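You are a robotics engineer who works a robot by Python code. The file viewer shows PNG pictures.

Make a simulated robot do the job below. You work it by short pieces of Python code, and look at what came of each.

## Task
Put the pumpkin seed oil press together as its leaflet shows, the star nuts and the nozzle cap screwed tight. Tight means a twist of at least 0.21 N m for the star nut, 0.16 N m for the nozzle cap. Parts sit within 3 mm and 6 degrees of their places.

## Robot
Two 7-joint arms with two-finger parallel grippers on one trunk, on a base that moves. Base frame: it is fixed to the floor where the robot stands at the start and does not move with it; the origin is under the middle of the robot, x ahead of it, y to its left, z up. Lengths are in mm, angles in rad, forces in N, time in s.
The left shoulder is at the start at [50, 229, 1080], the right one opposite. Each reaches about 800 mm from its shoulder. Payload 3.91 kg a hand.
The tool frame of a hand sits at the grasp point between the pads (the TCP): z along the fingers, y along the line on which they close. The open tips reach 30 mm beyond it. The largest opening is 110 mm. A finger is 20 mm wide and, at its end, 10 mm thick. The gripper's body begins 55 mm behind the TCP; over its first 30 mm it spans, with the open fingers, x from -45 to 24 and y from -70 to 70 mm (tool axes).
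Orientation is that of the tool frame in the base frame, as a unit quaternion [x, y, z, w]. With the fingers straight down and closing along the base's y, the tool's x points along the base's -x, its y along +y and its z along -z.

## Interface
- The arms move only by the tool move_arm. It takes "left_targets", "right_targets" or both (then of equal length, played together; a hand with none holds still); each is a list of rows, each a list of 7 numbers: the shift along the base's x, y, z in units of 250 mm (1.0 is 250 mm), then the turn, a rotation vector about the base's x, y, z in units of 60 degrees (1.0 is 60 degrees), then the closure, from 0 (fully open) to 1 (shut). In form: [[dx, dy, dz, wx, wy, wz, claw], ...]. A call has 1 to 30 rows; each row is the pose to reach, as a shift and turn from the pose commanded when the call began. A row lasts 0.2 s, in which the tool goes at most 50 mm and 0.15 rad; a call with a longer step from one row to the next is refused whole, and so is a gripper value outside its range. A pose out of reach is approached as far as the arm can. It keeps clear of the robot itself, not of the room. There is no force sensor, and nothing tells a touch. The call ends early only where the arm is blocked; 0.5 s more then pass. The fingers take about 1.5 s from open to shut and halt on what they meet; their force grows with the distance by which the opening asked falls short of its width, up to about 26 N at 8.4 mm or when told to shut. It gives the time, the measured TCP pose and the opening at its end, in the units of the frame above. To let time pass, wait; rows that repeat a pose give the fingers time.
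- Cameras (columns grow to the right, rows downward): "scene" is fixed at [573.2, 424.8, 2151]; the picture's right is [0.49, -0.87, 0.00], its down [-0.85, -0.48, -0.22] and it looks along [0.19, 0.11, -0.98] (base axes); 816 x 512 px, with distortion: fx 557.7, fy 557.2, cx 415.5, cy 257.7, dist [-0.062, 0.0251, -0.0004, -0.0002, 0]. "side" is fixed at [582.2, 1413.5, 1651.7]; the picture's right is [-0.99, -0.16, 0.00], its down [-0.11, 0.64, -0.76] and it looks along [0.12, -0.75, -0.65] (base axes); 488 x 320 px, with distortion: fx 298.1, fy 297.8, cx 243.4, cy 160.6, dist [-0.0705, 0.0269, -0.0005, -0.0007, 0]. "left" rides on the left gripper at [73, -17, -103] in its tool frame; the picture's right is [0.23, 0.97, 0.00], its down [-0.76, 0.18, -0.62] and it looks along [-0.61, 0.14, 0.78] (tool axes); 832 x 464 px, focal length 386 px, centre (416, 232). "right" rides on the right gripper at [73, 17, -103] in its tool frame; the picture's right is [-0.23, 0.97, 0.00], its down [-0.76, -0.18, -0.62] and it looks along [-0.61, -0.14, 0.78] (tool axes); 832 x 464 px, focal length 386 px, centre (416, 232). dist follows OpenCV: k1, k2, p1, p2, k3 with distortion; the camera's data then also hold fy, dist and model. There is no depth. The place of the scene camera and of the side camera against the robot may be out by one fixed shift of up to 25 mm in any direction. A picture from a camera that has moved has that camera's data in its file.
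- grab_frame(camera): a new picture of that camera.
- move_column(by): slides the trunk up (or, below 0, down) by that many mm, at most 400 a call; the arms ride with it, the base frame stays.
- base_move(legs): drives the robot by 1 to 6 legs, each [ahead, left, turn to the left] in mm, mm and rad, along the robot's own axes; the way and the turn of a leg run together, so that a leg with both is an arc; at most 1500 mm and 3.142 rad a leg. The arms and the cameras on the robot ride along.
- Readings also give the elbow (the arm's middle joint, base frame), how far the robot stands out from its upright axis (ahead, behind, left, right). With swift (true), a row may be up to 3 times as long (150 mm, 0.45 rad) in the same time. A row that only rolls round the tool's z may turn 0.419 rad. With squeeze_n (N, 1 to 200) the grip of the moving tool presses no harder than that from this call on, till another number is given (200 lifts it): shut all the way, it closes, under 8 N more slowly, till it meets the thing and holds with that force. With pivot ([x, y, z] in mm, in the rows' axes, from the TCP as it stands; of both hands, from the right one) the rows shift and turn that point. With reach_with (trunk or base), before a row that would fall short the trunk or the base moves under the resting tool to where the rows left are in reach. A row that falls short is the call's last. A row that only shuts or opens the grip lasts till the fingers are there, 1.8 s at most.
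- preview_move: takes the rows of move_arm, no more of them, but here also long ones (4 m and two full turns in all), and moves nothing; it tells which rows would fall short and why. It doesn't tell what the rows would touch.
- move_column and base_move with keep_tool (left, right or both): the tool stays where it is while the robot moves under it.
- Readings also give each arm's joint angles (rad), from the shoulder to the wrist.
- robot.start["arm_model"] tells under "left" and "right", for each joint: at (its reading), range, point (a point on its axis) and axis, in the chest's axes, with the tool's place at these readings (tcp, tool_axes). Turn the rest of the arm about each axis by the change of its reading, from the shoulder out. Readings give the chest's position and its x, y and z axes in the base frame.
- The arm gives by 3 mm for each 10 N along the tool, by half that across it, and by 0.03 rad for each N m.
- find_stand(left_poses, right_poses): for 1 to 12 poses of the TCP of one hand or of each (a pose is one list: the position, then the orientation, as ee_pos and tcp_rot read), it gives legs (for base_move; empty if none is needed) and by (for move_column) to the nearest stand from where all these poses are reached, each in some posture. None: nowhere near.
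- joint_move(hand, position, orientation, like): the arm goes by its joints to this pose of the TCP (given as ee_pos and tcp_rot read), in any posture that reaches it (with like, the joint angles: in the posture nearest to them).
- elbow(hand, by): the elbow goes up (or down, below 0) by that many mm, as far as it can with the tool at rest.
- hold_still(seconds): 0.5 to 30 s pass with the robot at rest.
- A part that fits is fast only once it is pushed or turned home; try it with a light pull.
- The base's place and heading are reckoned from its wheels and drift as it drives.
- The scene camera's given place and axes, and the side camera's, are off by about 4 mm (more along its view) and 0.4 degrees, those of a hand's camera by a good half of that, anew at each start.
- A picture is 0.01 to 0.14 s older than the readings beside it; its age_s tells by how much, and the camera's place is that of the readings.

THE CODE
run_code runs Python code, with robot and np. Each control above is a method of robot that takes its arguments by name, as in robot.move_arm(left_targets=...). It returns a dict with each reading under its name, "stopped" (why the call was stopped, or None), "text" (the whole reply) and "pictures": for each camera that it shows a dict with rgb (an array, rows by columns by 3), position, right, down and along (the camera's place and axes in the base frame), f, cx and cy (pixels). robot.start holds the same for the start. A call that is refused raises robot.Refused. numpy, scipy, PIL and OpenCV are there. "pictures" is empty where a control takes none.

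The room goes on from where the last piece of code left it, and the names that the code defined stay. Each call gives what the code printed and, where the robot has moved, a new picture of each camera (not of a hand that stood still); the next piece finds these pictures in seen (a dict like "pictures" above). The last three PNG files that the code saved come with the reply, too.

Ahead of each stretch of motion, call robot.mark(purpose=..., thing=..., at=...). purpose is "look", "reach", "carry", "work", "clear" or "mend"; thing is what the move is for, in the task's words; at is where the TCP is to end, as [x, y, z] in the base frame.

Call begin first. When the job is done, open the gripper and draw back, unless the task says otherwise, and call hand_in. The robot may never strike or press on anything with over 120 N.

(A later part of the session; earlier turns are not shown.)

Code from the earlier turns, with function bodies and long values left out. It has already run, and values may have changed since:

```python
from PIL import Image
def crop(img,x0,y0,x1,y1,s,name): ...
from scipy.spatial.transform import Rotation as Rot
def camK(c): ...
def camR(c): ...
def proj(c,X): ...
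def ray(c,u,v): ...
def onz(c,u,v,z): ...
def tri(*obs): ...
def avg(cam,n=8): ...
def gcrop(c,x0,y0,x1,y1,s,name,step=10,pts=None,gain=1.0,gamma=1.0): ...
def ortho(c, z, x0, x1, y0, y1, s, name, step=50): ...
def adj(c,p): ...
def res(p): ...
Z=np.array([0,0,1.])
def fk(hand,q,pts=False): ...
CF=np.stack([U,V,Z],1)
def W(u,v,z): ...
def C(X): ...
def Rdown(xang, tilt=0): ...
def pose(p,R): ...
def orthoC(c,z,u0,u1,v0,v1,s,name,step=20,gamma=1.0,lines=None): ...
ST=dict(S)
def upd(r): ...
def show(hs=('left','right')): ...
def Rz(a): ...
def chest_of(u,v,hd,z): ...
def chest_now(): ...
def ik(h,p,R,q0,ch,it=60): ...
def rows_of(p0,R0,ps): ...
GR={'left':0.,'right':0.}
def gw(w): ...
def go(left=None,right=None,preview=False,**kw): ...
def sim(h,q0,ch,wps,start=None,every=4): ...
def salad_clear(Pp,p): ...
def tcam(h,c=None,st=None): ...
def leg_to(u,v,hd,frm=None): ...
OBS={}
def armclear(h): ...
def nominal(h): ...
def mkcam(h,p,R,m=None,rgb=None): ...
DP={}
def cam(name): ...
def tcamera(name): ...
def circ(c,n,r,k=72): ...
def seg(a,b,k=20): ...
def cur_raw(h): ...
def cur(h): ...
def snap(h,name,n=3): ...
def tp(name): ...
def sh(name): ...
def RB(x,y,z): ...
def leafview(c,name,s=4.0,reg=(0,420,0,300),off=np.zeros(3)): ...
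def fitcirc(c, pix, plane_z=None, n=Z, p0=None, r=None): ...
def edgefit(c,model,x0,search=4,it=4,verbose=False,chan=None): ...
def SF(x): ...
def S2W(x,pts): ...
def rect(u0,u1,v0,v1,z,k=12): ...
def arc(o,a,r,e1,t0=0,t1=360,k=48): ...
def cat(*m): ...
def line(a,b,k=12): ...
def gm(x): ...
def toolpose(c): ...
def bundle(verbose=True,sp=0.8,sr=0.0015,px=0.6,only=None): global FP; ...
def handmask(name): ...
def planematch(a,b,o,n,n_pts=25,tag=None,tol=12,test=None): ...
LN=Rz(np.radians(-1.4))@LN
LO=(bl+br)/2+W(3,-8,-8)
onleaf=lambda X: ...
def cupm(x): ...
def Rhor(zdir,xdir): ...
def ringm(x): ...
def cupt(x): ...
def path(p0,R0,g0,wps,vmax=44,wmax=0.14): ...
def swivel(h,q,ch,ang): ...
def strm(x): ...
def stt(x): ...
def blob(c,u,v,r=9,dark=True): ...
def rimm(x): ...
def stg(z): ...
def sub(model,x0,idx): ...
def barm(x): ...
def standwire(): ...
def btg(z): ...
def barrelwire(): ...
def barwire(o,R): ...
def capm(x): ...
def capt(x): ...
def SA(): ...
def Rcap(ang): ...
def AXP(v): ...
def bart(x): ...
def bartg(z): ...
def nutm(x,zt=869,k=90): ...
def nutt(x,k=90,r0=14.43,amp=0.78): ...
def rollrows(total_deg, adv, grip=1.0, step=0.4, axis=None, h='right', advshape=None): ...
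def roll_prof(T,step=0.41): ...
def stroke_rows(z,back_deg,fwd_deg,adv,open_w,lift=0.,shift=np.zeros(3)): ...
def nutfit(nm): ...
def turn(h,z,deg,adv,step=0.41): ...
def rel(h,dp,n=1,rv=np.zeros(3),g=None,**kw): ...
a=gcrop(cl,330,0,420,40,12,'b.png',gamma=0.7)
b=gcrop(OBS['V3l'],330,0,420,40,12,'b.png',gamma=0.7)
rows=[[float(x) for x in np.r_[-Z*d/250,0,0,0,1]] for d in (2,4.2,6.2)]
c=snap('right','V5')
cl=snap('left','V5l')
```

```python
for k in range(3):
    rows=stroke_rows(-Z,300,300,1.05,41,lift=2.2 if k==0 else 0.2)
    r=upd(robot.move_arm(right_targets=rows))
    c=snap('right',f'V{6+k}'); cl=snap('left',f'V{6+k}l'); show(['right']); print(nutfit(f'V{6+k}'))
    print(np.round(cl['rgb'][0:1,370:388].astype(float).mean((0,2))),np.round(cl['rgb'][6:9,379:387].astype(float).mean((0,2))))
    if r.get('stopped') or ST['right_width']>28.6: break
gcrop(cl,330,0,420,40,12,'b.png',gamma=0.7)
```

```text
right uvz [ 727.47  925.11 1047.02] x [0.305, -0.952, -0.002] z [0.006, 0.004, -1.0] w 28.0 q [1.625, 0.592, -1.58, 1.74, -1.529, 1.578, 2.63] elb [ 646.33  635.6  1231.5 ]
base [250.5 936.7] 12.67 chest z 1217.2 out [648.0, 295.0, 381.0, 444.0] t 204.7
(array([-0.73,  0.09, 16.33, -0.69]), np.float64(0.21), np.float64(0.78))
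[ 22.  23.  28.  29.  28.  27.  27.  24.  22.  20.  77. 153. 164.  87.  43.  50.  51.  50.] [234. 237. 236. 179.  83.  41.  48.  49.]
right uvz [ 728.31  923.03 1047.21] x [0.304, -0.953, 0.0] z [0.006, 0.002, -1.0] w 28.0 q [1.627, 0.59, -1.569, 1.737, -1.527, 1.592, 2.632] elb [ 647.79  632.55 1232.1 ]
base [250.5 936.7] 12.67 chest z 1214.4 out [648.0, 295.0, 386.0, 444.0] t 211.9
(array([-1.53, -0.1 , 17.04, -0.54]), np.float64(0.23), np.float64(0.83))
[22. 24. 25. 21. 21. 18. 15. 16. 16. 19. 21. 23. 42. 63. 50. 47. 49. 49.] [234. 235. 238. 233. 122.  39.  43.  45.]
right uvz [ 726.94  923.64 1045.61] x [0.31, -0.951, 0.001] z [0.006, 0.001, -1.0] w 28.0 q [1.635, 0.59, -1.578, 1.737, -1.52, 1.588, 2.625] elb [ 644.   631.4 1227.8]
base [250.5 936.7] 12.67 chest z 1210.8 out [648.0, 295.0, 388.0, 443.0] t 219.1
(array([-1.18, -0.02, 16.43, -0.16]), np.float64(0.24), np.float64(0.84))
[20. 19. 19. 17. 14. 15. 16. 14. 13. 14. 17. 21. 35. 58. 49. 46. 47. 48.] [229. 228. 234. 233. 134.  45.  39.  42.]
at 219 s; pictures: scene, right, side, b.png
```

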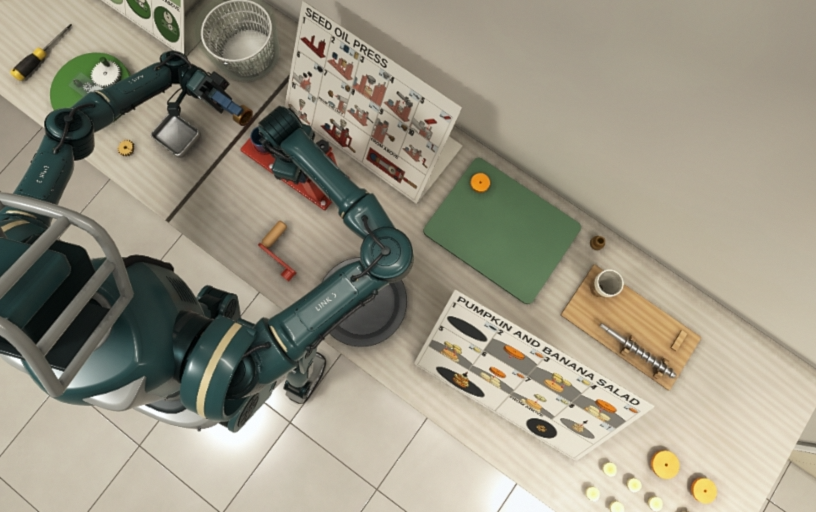

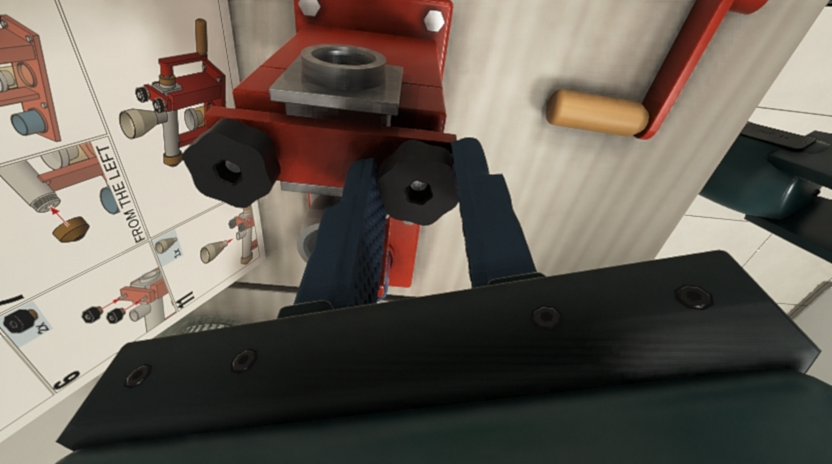

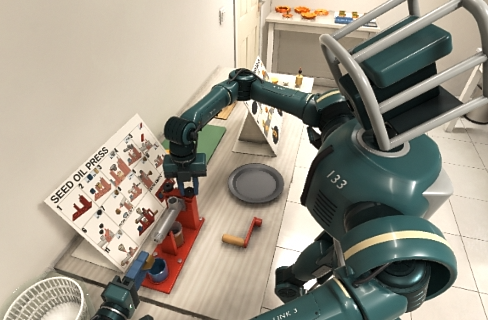

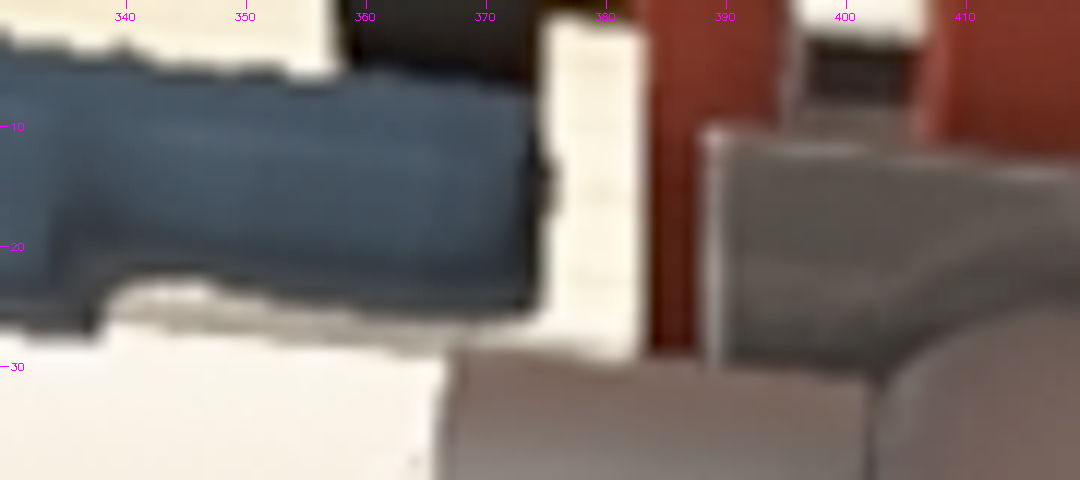

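```python
r=upd(robot.move_arm(right_targets=stroke_rows(-Z,300,160,0.55,41,lift=0.0,shift=W(0.3,1.0,0)))); tot=160; k=9
while True:
    c=snap('right',f'V{k}'); cl=snap('left',f'V{k}l'); nf=nutfit(f'V{k}'); print(tot,ST['right_width'],ST['right_joint angles'][6],nf,np.round(cl['rgb'][6:9,380:388].astype(float).mean((0,2)))); k+=1
    if r.get('stopped') or ST['right_width']>28.5 or abs(nf[0][3])>4 or tot>=300: break
    r=turn('right',-Z,36,0.12,0.3); tot+=36
show(['right'])
gcrop(cl,330,0,440,120,8,'b.png',gamma=0.7)
gcrop(c,340,110,500,250,6,'c.png')
```

```text
160 28.0 0.187 (array([-1.38, -0.06, 17.49, -0.68]), np.float64(0.23), np.float64(0.92)) [236. 241. 239. 129.  39.  43.  46.  45.]
196 28.0 0.812 (array([-1.25, -0.05, 17.28, -0.93]), np.float64(0.19), np.float64(0.83)) [231. 235. 232. 137.  44.  24.  30.  30.]
232 28.0 1.435 (array([-0.8 , -0.02, 16.67, -0.81]), np.float64(0.23), np.float64(0.94)) [231. 235. 233. 149.  51.  12.  17.  18.]
268 27.9 2.065 (array([ 0.48, -0.14, 16.9 , -6.63]), np.float64(0.17), np.float64(1.0)) [233. 238. 235. 153.  56.  20.  26.  28.]
right uvz [ 727.31  926.1  1044.3 ] x [0.768, -0.64, -0.002] z [0.002, 0.005, -1.0] w 27.9 q [1.602, 0.586, -1.553, 1.735, -1.541, 1.597, 2.065] elb [ 650.11  634.23 1224.6 ]
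base [250.5 936.7] 12.67 chest z 1215.3 out [648.0, 295.0, 384.0, 443.0] t 228.8
at 229 s; pictures: scene, right, side, b.png, c.png
```

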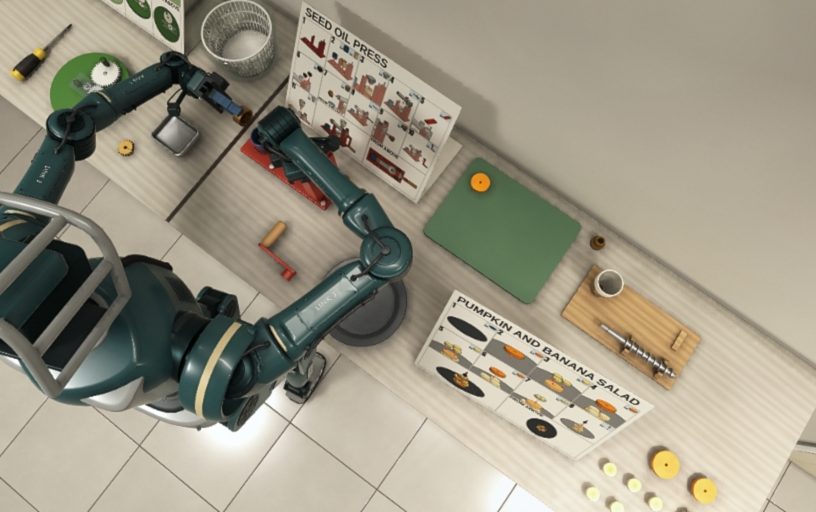

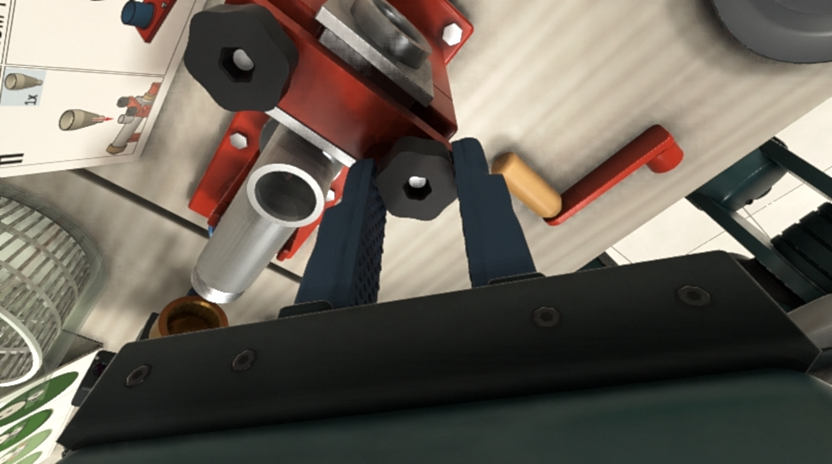

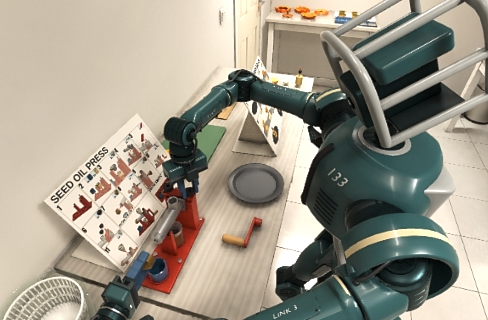

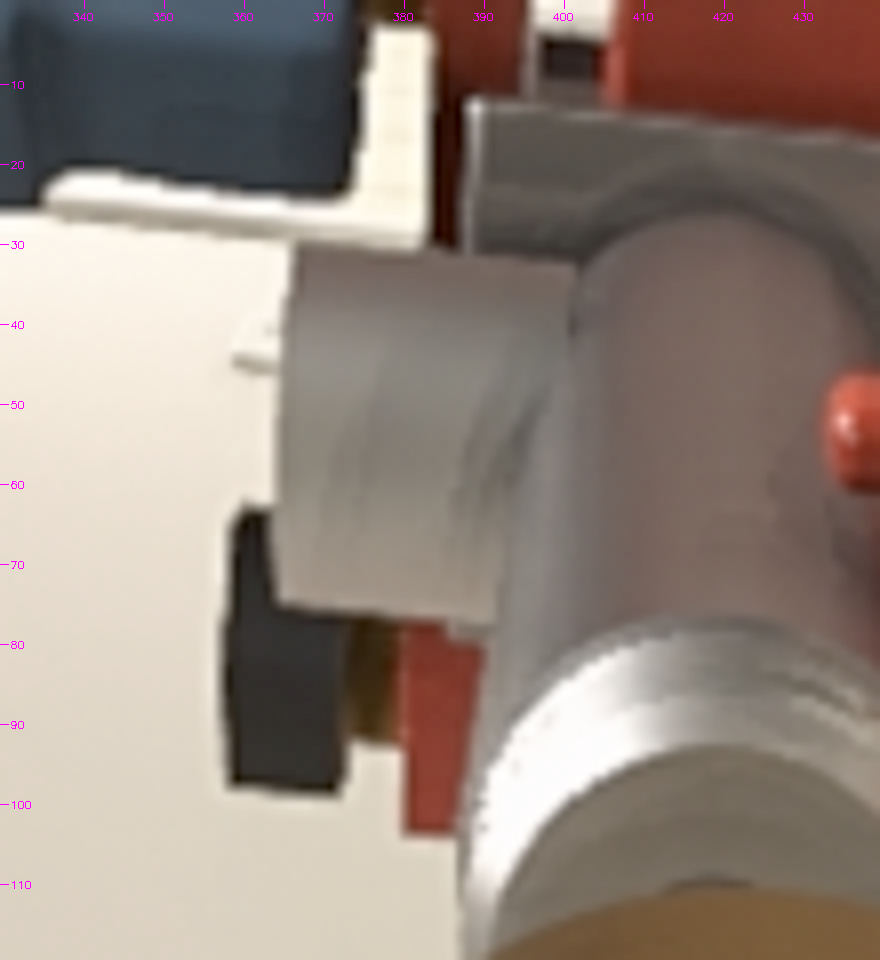

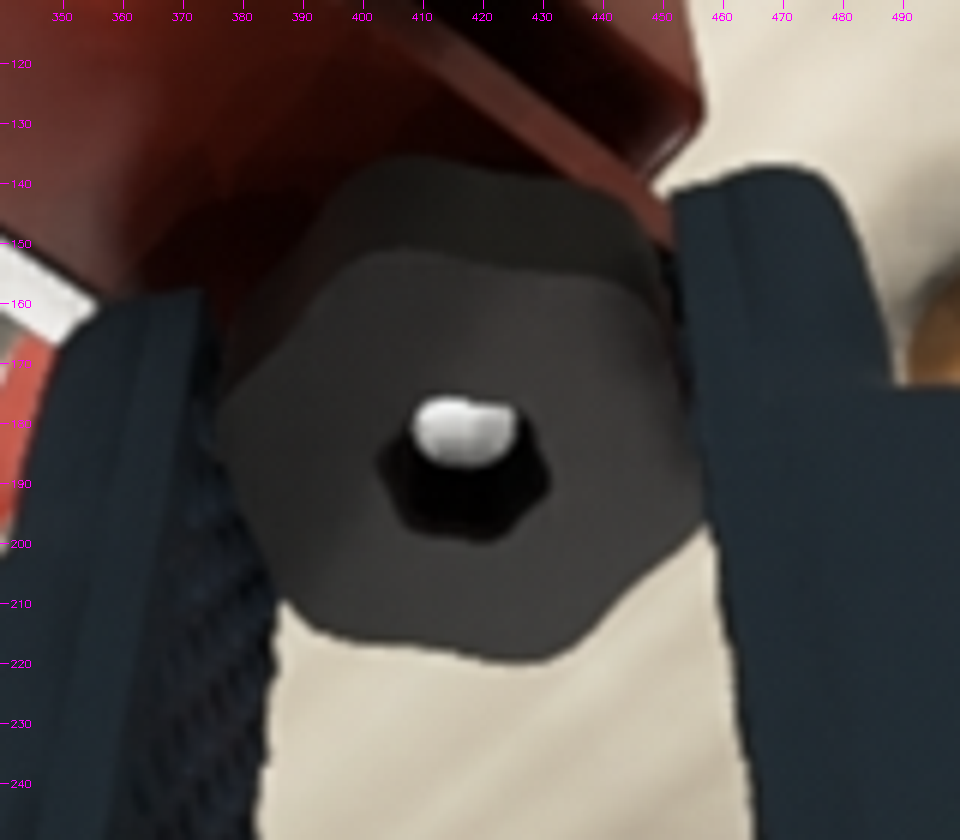

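```python
r=turn('right',-Z,24,0.05,0.16); tot+=24
c=snap('right',f'V{k}'); cl=snap('left',f'V{k}l')
for a0 in (-5,-15,-28):
    x,e,ok=edgefit(tcamera(f'V{k}'),nutt,[0.4,-0.1,16.9,np.radians(a0)],search=4); print(np.round(x[:3],2),round(np.degrees(x[3]),1),round(e,2),round(ok,2))
print(tot,ST['right_width'],ST['right_joint angles'][6]); k+=1
show(['right'])
gcrop(cl,330,0,440,120,8,'b.png',gamma=0.7)
gcrop(c,340,110,500,250,6,'c.png')
```

```text
[ 1.32 -0.17 17.25] -12.4 0.23 0.92
[ 1.29 -0.17 17.29] -12.4 0.24 0.93
[ 1.32 -0.19 17.25] -12.4 0.23 0.93
292 27.3 2.48
right uvz [ 726.75  927.23 1043.61] x [0.448, -0.894, -0.002] z [0.003, 0.004, -1.0] w 27.3 q [1.6, 0.585, -1.552, 1.737, -1.543, 1.597, 2.48] elb [ 646.6   637.64 1224.4 ]
base [250.5 936.7] 12.67 chest z 1215.3 out [648.0, 295.0, 384.0, 442.0] t 229.8
at 230 s; pictures: scene, right, side, b.png, c.png
```

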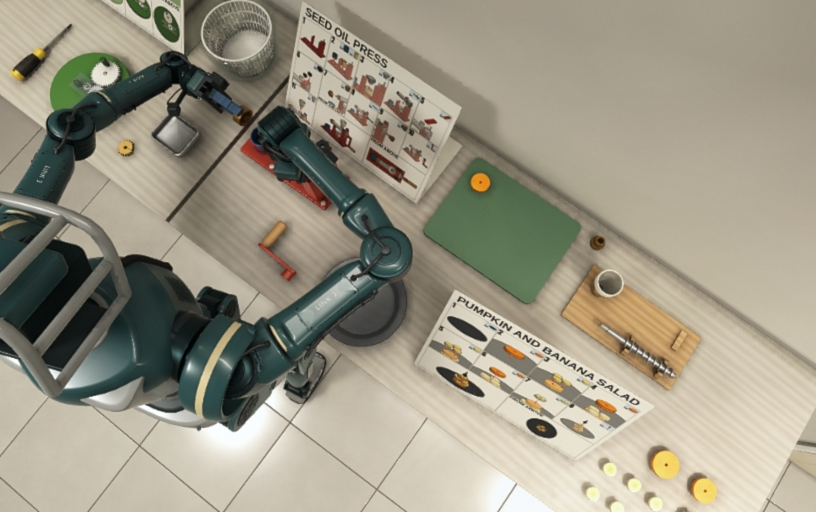

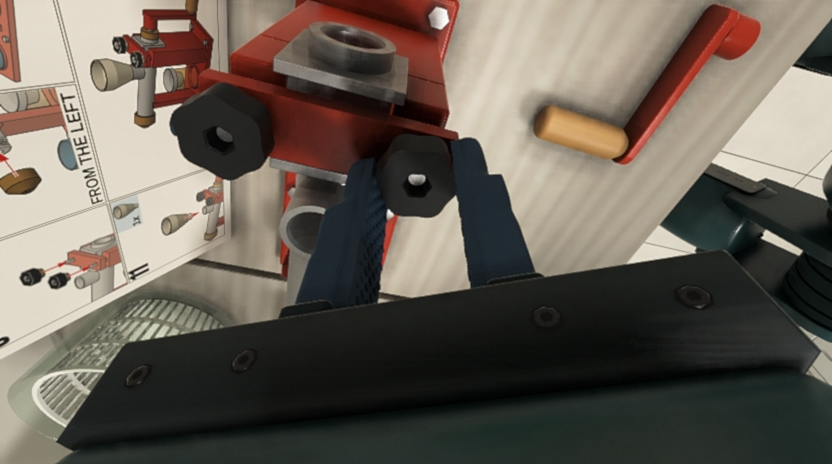

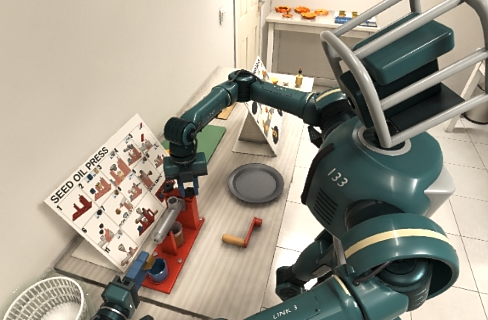

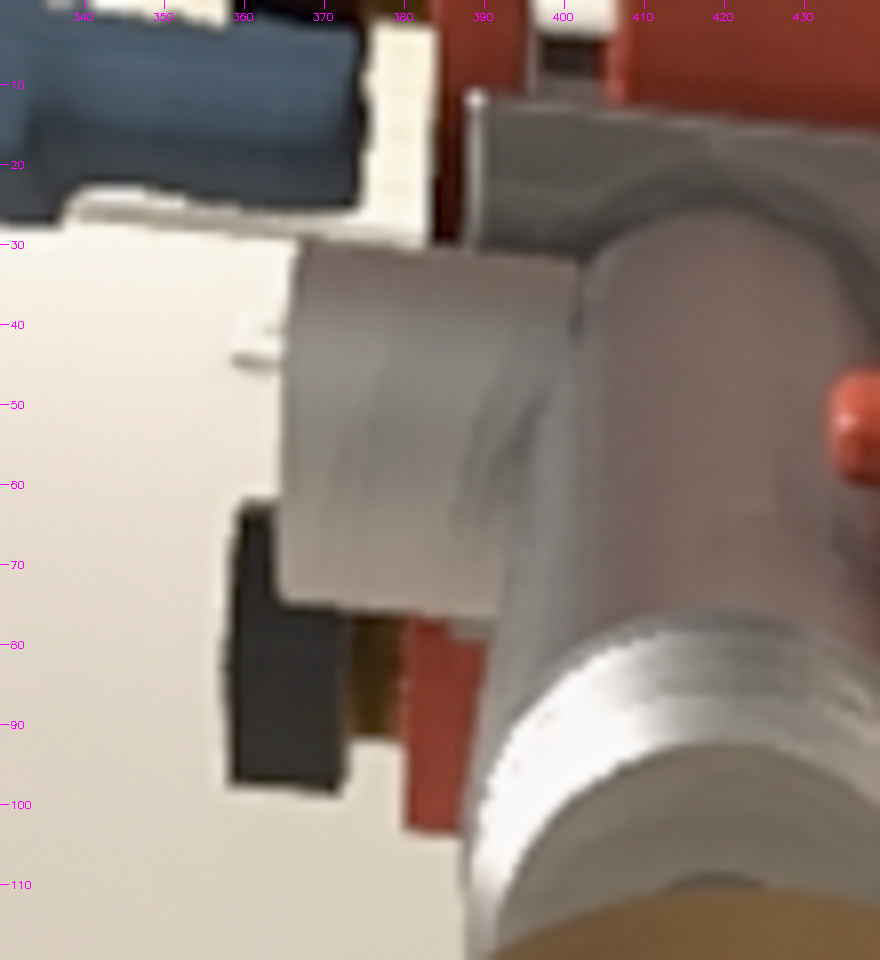

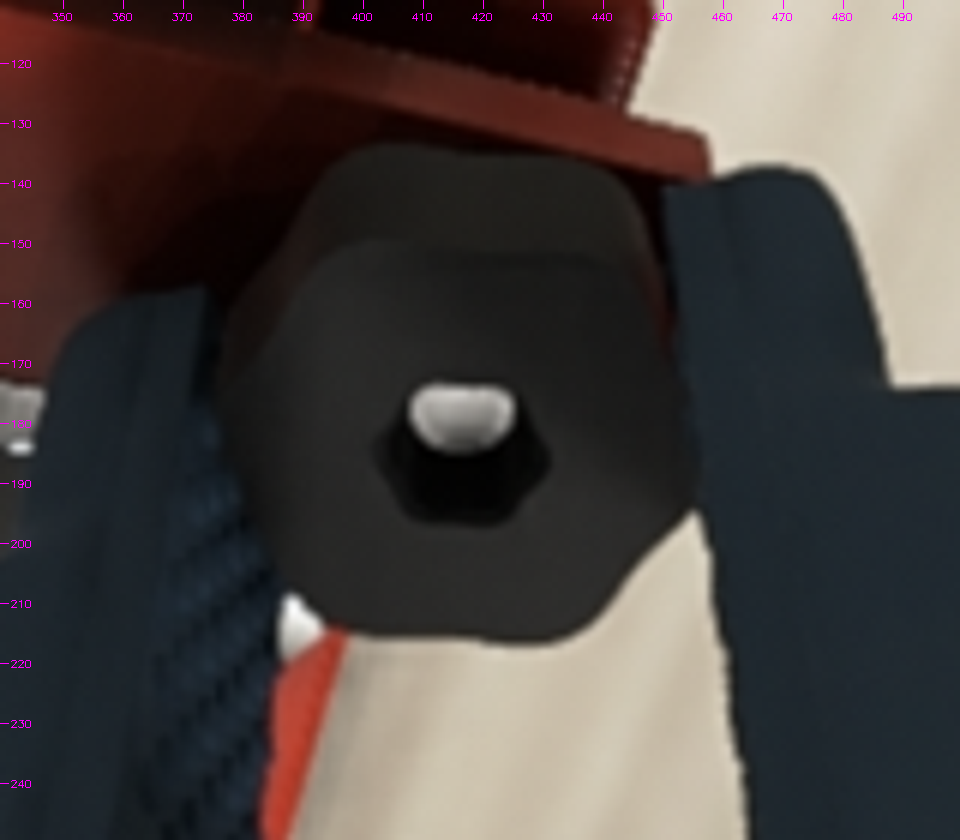

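```python
def nutang(nm,a0s=(-5,-20,-35,-50),x0=(0.8,-0.1,17.0)):
    best=None
    for a0 in a0s:
        x,e,ok=edgefit(tcamera(nm),nutt,[*x0,np.radians(a0)],search=4)
        if best is None or e/ok<best[1]/best[2]: best=(x,e,ok)
    x,e,ok=best; p,R=tp(nm); xc=CF.T@R[:,0]; ta=np.degrees(np.arctan2(xc[1],xc[0]))
    return dict(pos=np.round(x[:3],2).tolist(),inhand=round(np.degrees(x[3]),1),world=round((ta-np.degrees(x[3]))%60,1),e=round(e,2),ok=round(ok,2))
r=turn('right',-Z,22,0.05,0.16); tot+=22
c=snap('right',f'V{k}'); cl=snap('left',f'V{k}l')
for i in range(10,k+1): print(i,nutang(f'V{i}'),OBS[f'V{i}']['w'])
print(tot,ST['right_width'],ST['right_joint angles'][6]); k+=1
show(['right'])
gcrop(c,340,110,500,250,6,'c.png')
```

```text
10 {'pos': [-1.3, -0.08, 17.35], 'inhand': np.float64(-60.9), 'world': np.float64(32.8), 'e': np.float64(0.2), 'ok': np.float64(0.84)} 28.0
11 {'pos': [-0.79, -0.01, 16.65], 'inhand': np.float64(-60.8), 'world': np.float64(56.9), 'e': np.float64(0.07), 'ok': np.float64(0.94)} 28.0
12 {'pos': [0.47, -0.17, 16.94], 'inhand': np.float64(-6.6), 'world': np.float64(26.8), 'e': np.float64(0.06), 'ok': np.float64(1.0)} 27.9
13 {'pos': [1.3, -0.18, 17.29], 'inhand': np.float64(-72.5), 'world': np.float64(9.1), 'e': np.float64(0.23), 'ok': np.float64(0.92)} 27.3
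14 {'pos': [1.2, -0.13, 17.29], 'inhand': np.float64(-12.8), 'world': np.float64(47.4), 'e': np.float64(0.23), 'ok': np.float64(0.91)} 27.3
314 27.3 2.864
right uvz [ 727.7   927.39 1044.47] x [0.079, -0.997, -0.006] z [0.005, 0.006, -1.0] w 27.3 q [1.599, 0.585, -1.548, 1.735, -1.545, 1.597, 2.864] elb [ 646.6   637.64 1224.4 ]
base [250.5 936.7] 12.67 chest z 1215.3 out [648.0, 295.0, 384.0, 442.0] t 231.0
at 231 s; pictures: scene, right, side, c.png
```

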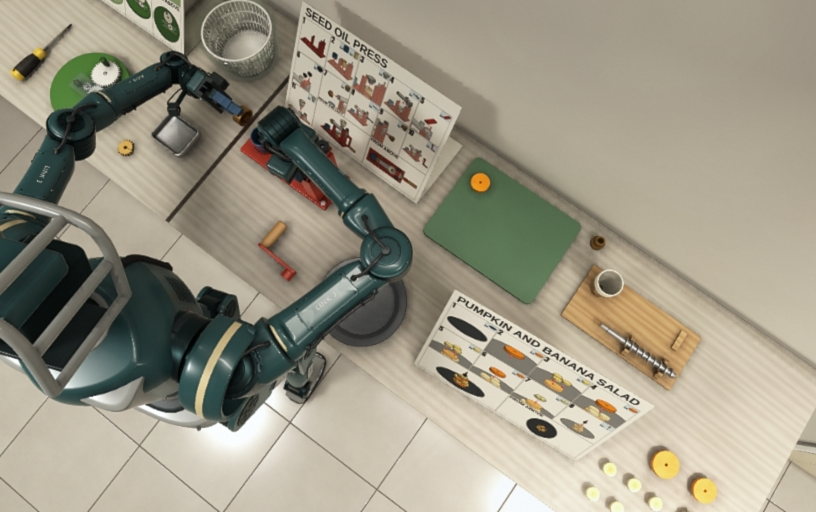

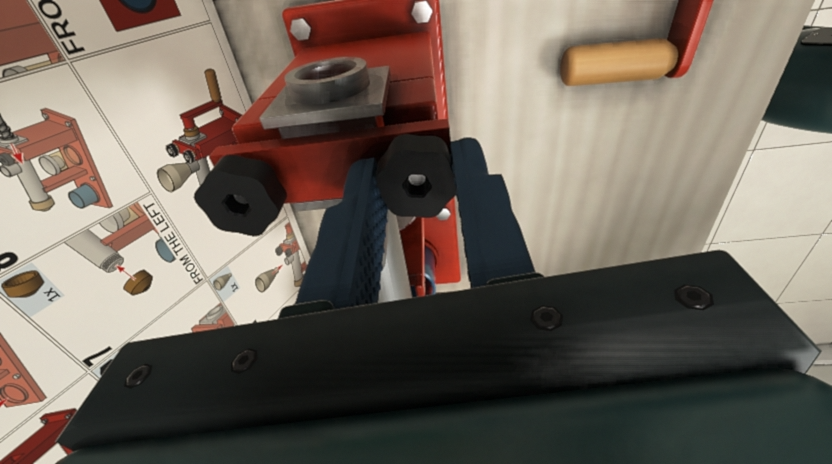

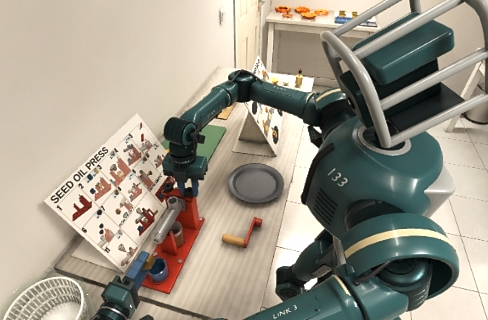

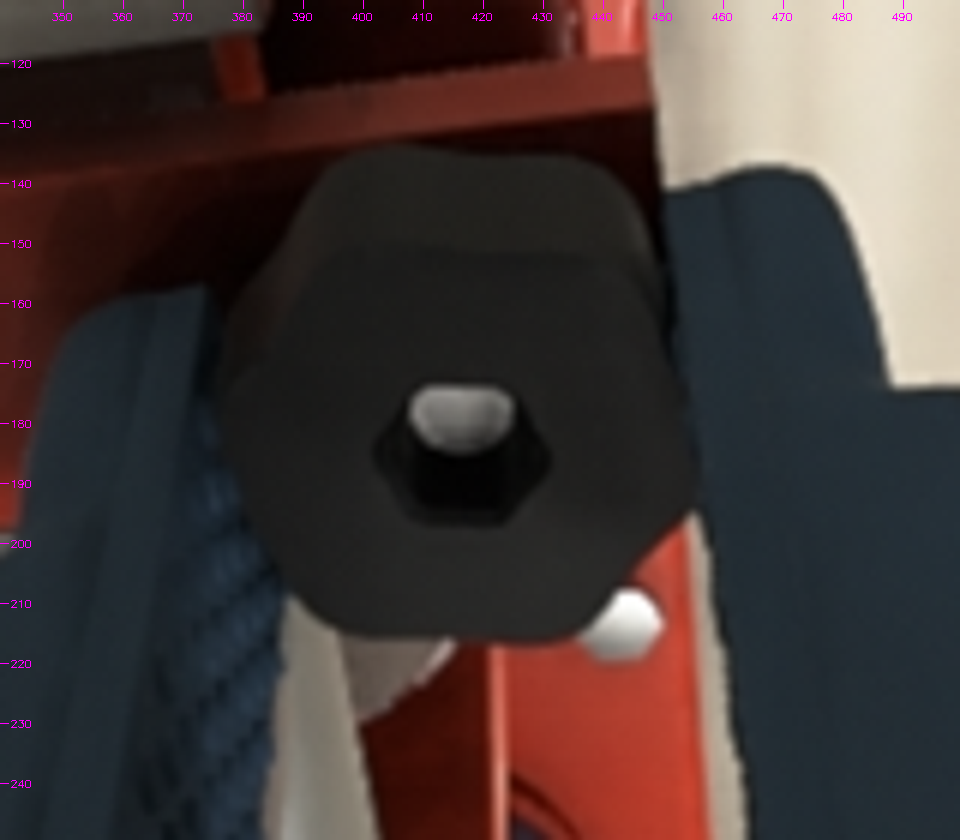

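```python
def fkyaw(nm):
    c=OBS[nm]; cp,cR=c['chest']; a,B=fk(c['hand'],c['q']); Rc=CF.T@cR@B; p=C(cR@a+cp)
    R2=CF.T@c['ee'][1]
    return np.degrees(np.arctan2(Rc[1,0],Rc[0,0])),np.degrees(np.arctan2(R2[1,0],R2[0,0])),p
cmd={'U1':220,'U2':-80,'U3':220,'U4':-80,'U5':-80,'U6':-80,'U7':90,'U8':46,'U9':2,'U10':-42,'U11':-86,'U12':39,'V4':228,'V5':-72,'V6':-72,'V7':-72,'V8':-72,'V9':68,'V10':32,'V11':-4,'V12':-40,'V13':-64,'V14':-86}
for nm,a in cmd.items():
    y,y2,p=fkyaw(nm); print(nm,round((y-a+180)%360-180,2),round((y2-a+180)%360-180,2),p)
for nm in ('U6l','U12l','V5l','V8l','V9l','V10l','V11l','V12l','V13l','V14l'):
    im=OBS[nm]['rgb'].astype(float).mean(2)
    def edge(row,x0,x1):
        v=im[row[0]:row[1],x0:x1].mean(0); hi,lo=v[:2].mean(),v[-2:].mean(); return x0-0.5+((v-lo)/(hi-lo)).sum()
    print(nm,'bar front',round(edge((8,11),379,388),2),'bar back',round(edge((99,103),376,385),2),'neck',round(edge((36,41),361,371),2),'nut1 top',round(edge((82,90),352,362),2))
```

```text
U1 -0.06 -0.04 [ 796.83  924.42 1048.63]
U2 0.33 0.25 [ 795.13  925.31 1047.29]
U3 0.13 0.06 [ 795.13  925.26 1046.34]
U4 -0.35 -0.32 [ 794.75  924.57 1046.25]
U5 -0.18 -0.24 [ 794.82  924.39 1044.83]
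U6 -0.36 -0.48 [ 793.61  924.6  1044.04]
U7 -0.31 -0.37 [ 795.34  924.29 1045.84]
U8 -0.34 -0.25 [ 794.95  924.31 1045.33]
U9 -0.39 -0.44 [ 795.03  924.31 1044.98]
U10 -0.17 -0.07 [ 795.22  925.11 1041.46]
U11 0.1 0.01 [ 795.19  926.05 1042.02]
U12 -0.62 -0.46 [ 795.28  924.99 1042.07]
V4 -0.21 -0.18 [ 726.78  925.38 1052.34]
V5 0.49 0.46 [ 727.17  925.33 1047.8 ]
V6 -0.17 -0.28 [ 727.6   925.1  1046.14]
V7 -0.32 -0.28 [ 728.07  923.23 1047.64]
V8 0.07 0.04 [ 726.71  924.31 1044.48]
V9 -0.2 -0.22 [ 727.29  926.9  1044.35]
V10 -0.12 -0.11 [ 728.25  926.57 1044.83]
V11 0.07 0.05 [ 728.08  925.41 1044.34]
V12 0.3 0.19 [ 728.01  926.82 1043.58]
V13 0.69 0.64 [ 727.37  927.52 1043.04]
V14 0.57 0.49 [ 728.35  927.83 1043.91]
U6l bar front 383.02 bar back 379.84 neck 365.04 nut1 top 356.48
U12l bar front 382.13 bar back 380.14 neck 364.98 nut1 top 357.42
V5l bar front 382.85 bar back 380.19 neck 365.33 nut1 top 357.43
V8l bar front 382.96 bar back 380.59 neck 365.27 nut1 top 357.92
V9l bar front 382.91 bar back 379.73 neck 364.68 nut1 top 357.08
V10l bar front 383.09 bar back 379.85 neck 364.87 nut1 top 357.17
V11l bar front 383.18 bar back 379.79 neck 364.92 nut1 top 357.16
V12l bar front 383.14 bar back 379.74 neck 364.93 nut1 top 357.11
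V13l bar front 383.79 bar back 379.94 neck 365.24 nut1 top 357.4
V14l bar front 383.78 bar back 379.91 neck 365.29 nut1 top 357.25
at 231 s; pictures: none, as the robot has not moved
```

```python
r=upd(robot.move_arm(right_targets=stroke_rows(-Z,193,35,0.1,41,lift=0.0,shift=W(0.0,-1.2,0)))); tot2=35
prev=None
while True:
    c=snap('right',f'V{k}'); cl=snap('left',f'V{k}l'); na=nutang(f'V{k}'); y=fkyaw(f'V{k}')[0]
    print(tot2,ST['right_width'],na,'yawlag',round((y-(-86+193-tot2)+180)%360-180,2)); k+=1
    w_=na['world']; moved=((47.4 if prev is None else prev)-w_+10)%60-10; print('   nut moved',round(moved,1)); prev=w_
    if r.get('stopped') or moved<8 or tot2>=170: break
    r=turn('right',-Z,35,0.1,0.25); tot2+=35
show(['right'])
gcrop(cl,330,0,440,120,8,'b.png',gamma=0.7)
gcrop(c,340,110,500,250,6,'c.png')
```

```text
35 27.3 {'pos': [1.07, -0.07, 17.53], 'inhand': np.float64(-15.0), 'world': np.float64(27.6), 'e': np.float64(0.2), 'ok': np.float64(0.94)} yawlag 0.61
   nut moved 19.8
70 27.3 {'pos': [1.03, -0.1, 17.4], 'inhand': np.float64(-15.6), 'world': np.float64(53.3), 'e': np.float64(0.2), 'ok': np.float64(0.74)} yawlag 0.72
   nut moved 34.3
105 27.6 {'pos': [2.05, -0.03, 16.94], 'inhand': np.float64(-23.5), 'world': np.float64(26.0), 'e': np.float64(0.04), 'ok': np.float64(0.94)} yawlag 0.43
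   nut moved 27.3
140 28.0 {'pos': [1.73, -0.08, 16.51], 'inhand': np.float64(1.3), 'world': np.float64(26.1), 'e': np.float64(0.03), 'ok': np.float64(1.0)} yawlag 0.41
   nut moved -0.1
right uvz [ 726.08  926.7  1044.1 ] x [0.842, -0.539, -0.004] z [0.0, 0.007, -1.0] w 28.0 q [1.618, 0.588, -1.56, 1.737, -1.525, 1.593, 1.941] elb [ 648.84  635.69 1225.  ]
base [250.5 936.7] 12.67 chest z 1212.0 out [648.0, 295.0, 388.0, 443.0] t 238.5
at 239 s; pictures: scene, right, side, b.png, c.png
```

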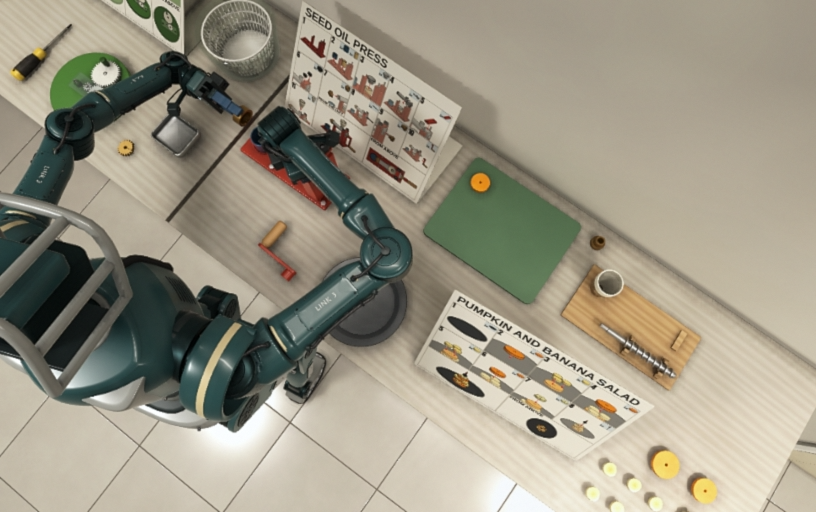

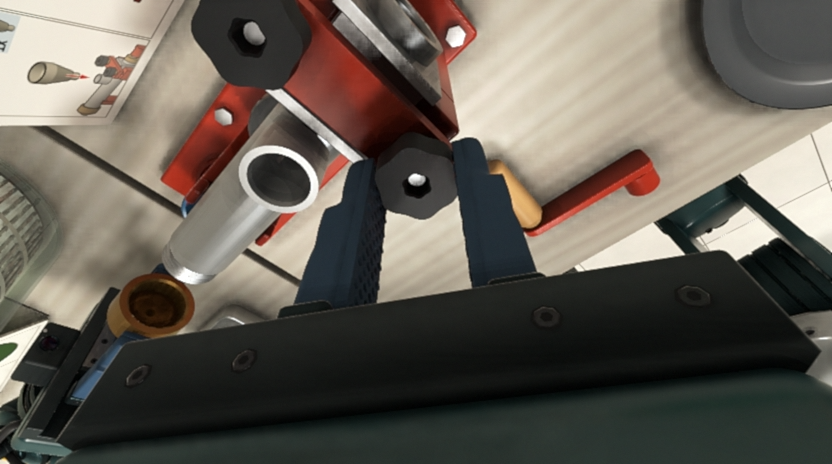

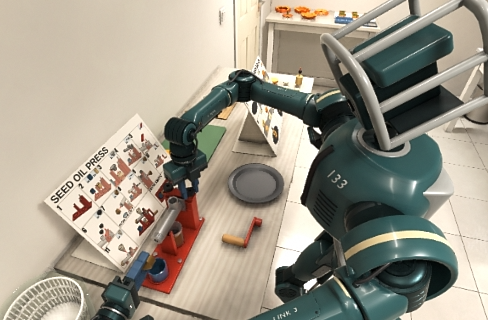

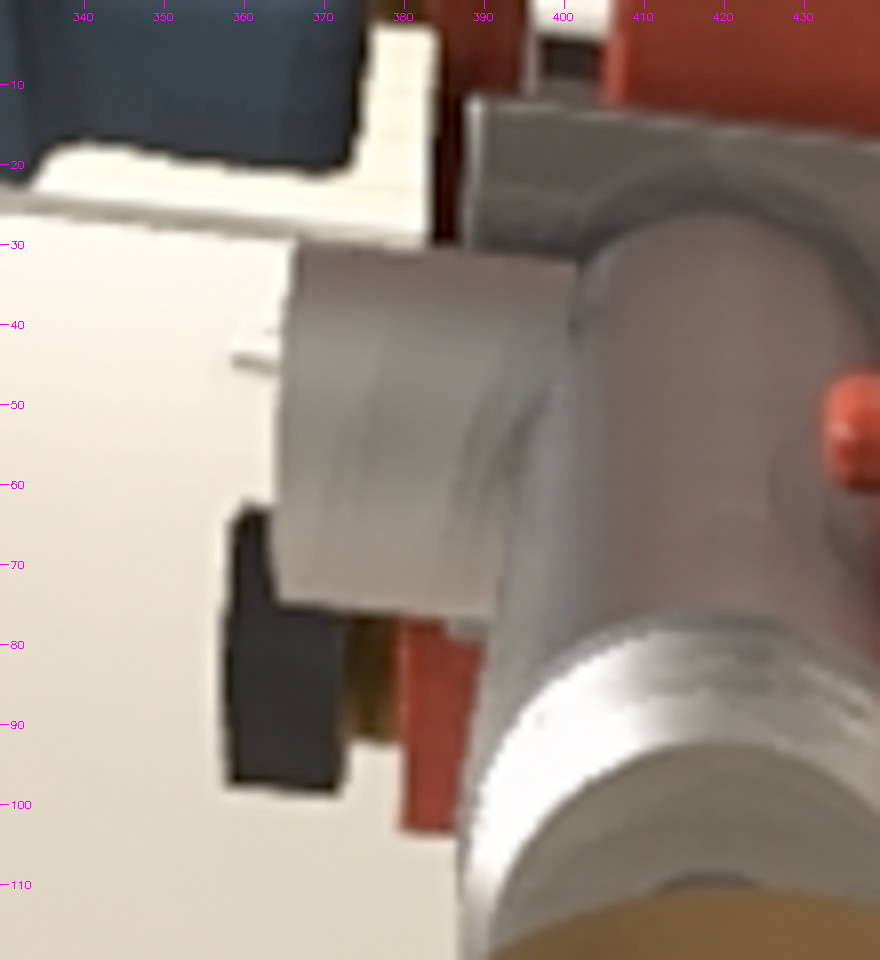

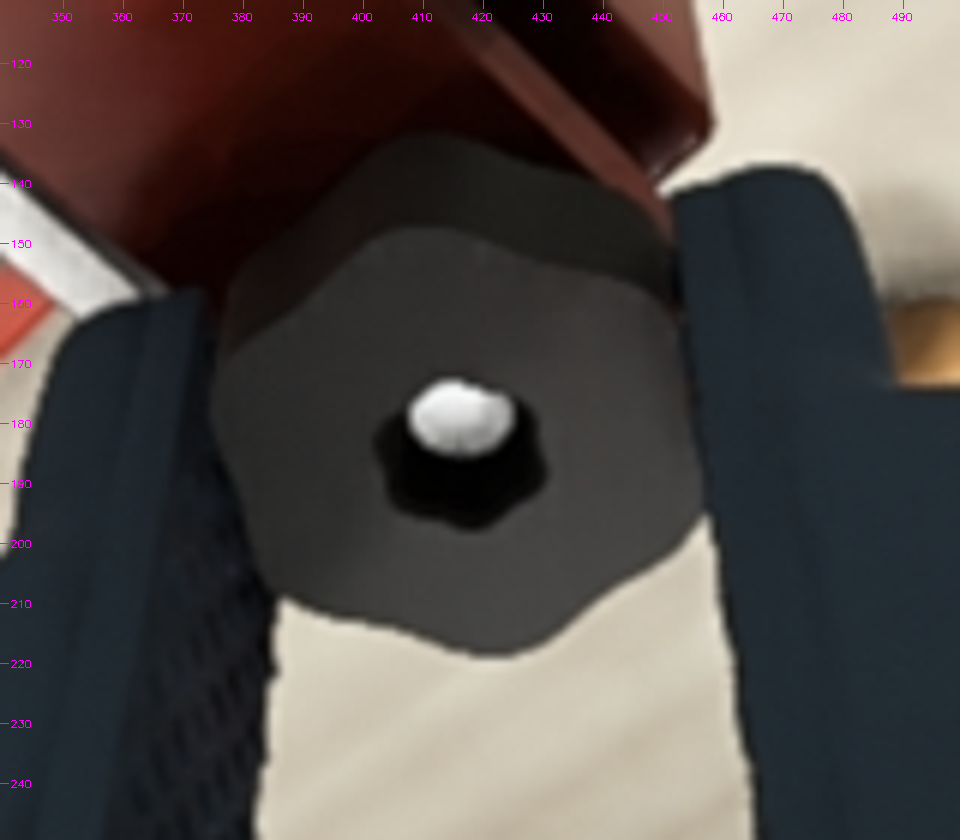

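```python
c=cam(f'V{k-1}')
for nm in ('V14','V18'):
    c=cam(nm); x,e,ok=edgefit(c,lambda x:nutm(np.r_[x[:3],14.43,0.78],zt=x[3]),[795.6,924.4,np.radians(37),1026.5],search=6); print(nm,x[[0,1,3]],np.degrees(x[2]),e,ok)
robot.mark(purpose='clear',thing='star nut',at=[float(x) for x in W(727,926,1064)])
GR['right']=1; go(right=[(None,None,gw(44))])
robot.mark(purpose='reach',thing='star nut',at=[float(x) for x in W(795.6,924.4,1043)])
wps=[(W(727.3,926,1058),Rdown(-5),gw(44),8,0.38),(W(735,926,1066),Rdown(30),gw(44),12,0.38),(W(785,924.6,1066),Rdown(140),gw(44),12,0.38),(W(795.6,924.4,1060),Rdown(175),gw(44),10,0.38),(W(795.6,924.4,1043.0),Rdown(202),gw(44),7,0.38)]
try: go(right=wps)
except robot.Refused as e_: print('refused',e_)
c=snap('right','W0'); show(['right']); print(nutang('W0',x0=(0,0,16.5)))
gcrop(c,320,100,520,250,5,'c.png')
```

```text
V14 [ 796.23  924.72 1027.36] 37.48391222102115 0.09164429859547538 0.9666666666666667
V18 [ 795.36  924.27 1027.85] 37.408887952528396 0.16662070592576658 0.7111111111111111
refused row 1 steps farther than a row can; nothing moved
right uvz [ 726.55  923.55 1043.54] x [0.839, -0.544, -0.003] z [-0.001, 0.004, -1.0] w 44.1 q [1.616, 0.593, -1.56, 1.738, -1.525, 1.595, 1.944] elb [ 646.84  632.03 1227.6 ]
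base [250.51 936.6 ] 12.67 chest z 1210.7 out [648.0, 295.0, 387.0, 444.0] t 239.2
{'pos': [-0.32, -2.41, 16.5], 'inhand': np.float64(0.7), 'world': np.float64(26.4), 'e': np.float64(0.05), 'ok': np.float64(0.99)}
at 239 s; pictures: scene, right, side, c.png
```

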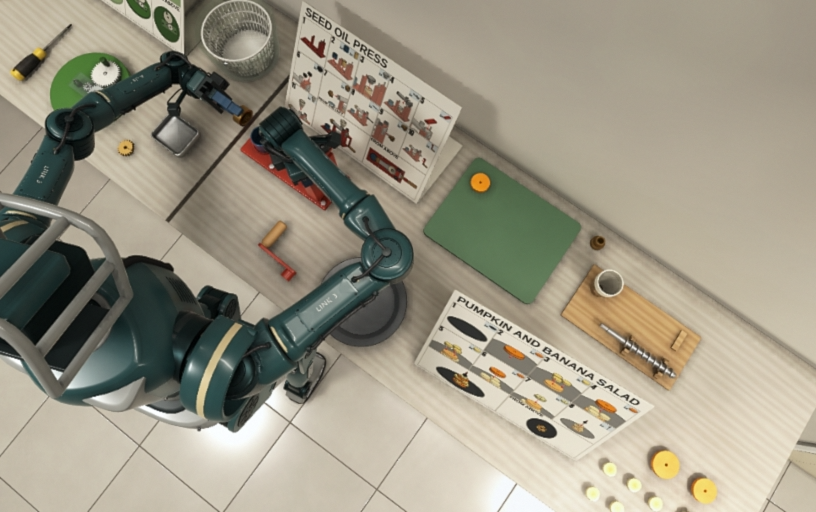

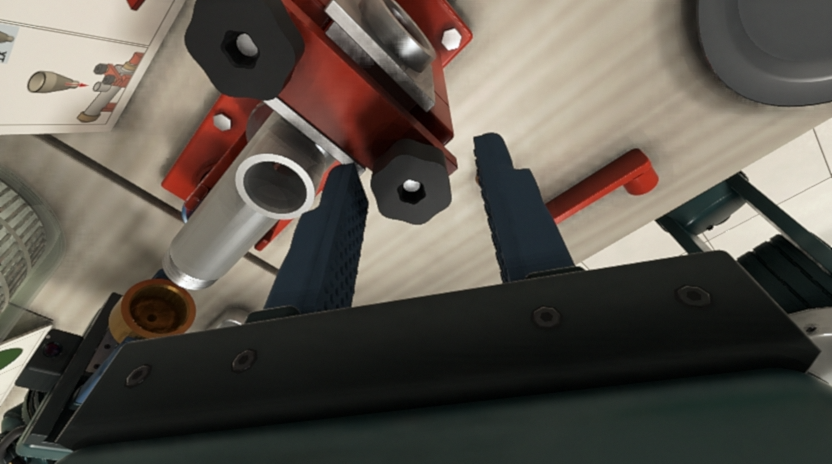

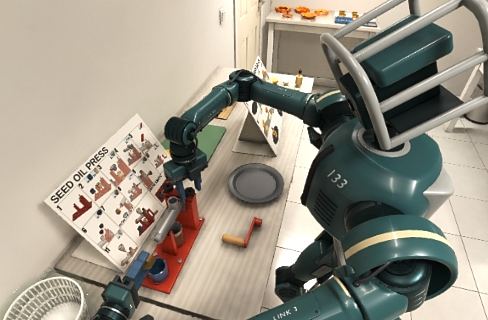

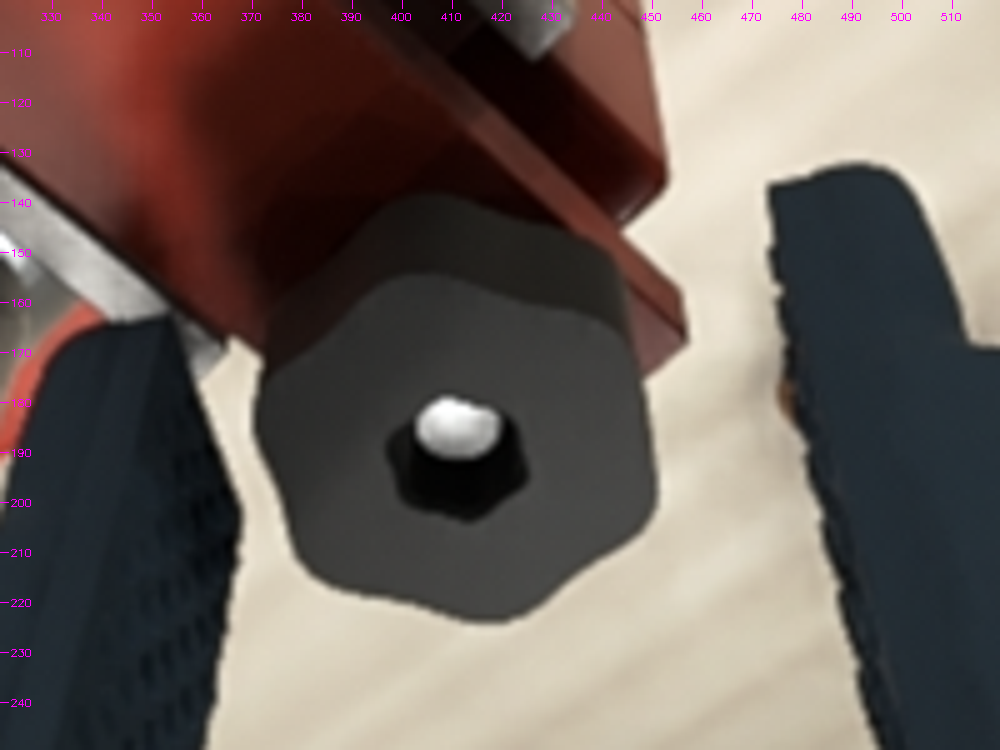

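```python
p0,R0=cur('right')
ps=path(p0,R0,gw(44),[(W(727,924.5,1058),Rdown(-18),None,8),(W(745,924.5,1067),Rdown(-2),None,20)])
pa,Ra,_=ps[-1]
for f in roll_prof(np.radians(134)): ps.append((pa,Rot.from_rotvec(Z*np.radians(134)*f).as_matrix()@Ra,gw(44)))
ps+=path(pa,ps[-1][1],gw(44),[(W(788,924.6,1067),Rdown(150),None,20),(W(795.8,924.5,1061),Rdown(158),None,10),(W(795.8,924.5,1043.3),Rdown(172.4),None,7)])
rows=rows_of(p0,R0,ps); print(len(rows))
try: r=upd(robot.move_arm(right_targets=rows))
except robot.Refused as e_: print('refused',e_)
c=snap('right','W1'); show(['right']); print(nutang('W1',x0=(0,0,16.5)))
gcrop(c,320,100,520,250,5,'c.png')
```

```text
19
right uvz [ 795.53  924.67 1044.37] x [-0.992, 0.128, 0.002] z [-0.002, 0.001, -1.0] w 44.1 q [1.566, 0.501, -1.497, 1.424, -1.583, 1.641, -1.868] elb [ 655.95  661.18 1213.3 ]
base [250.5 936.7] 12.67 chest z 1213.8 out [648.0, 295.0, 385.0, 425.0] t 243.4
{'pos': [-0.65, -0.71, 16.18], 'inhand': np.float64(-44.8), 'world': np.float64(37.5), 'e': np.float64(0.2), 'ok': np.float64(0.9)}
at 243 s; pictures: scene, right, side, c.png
```

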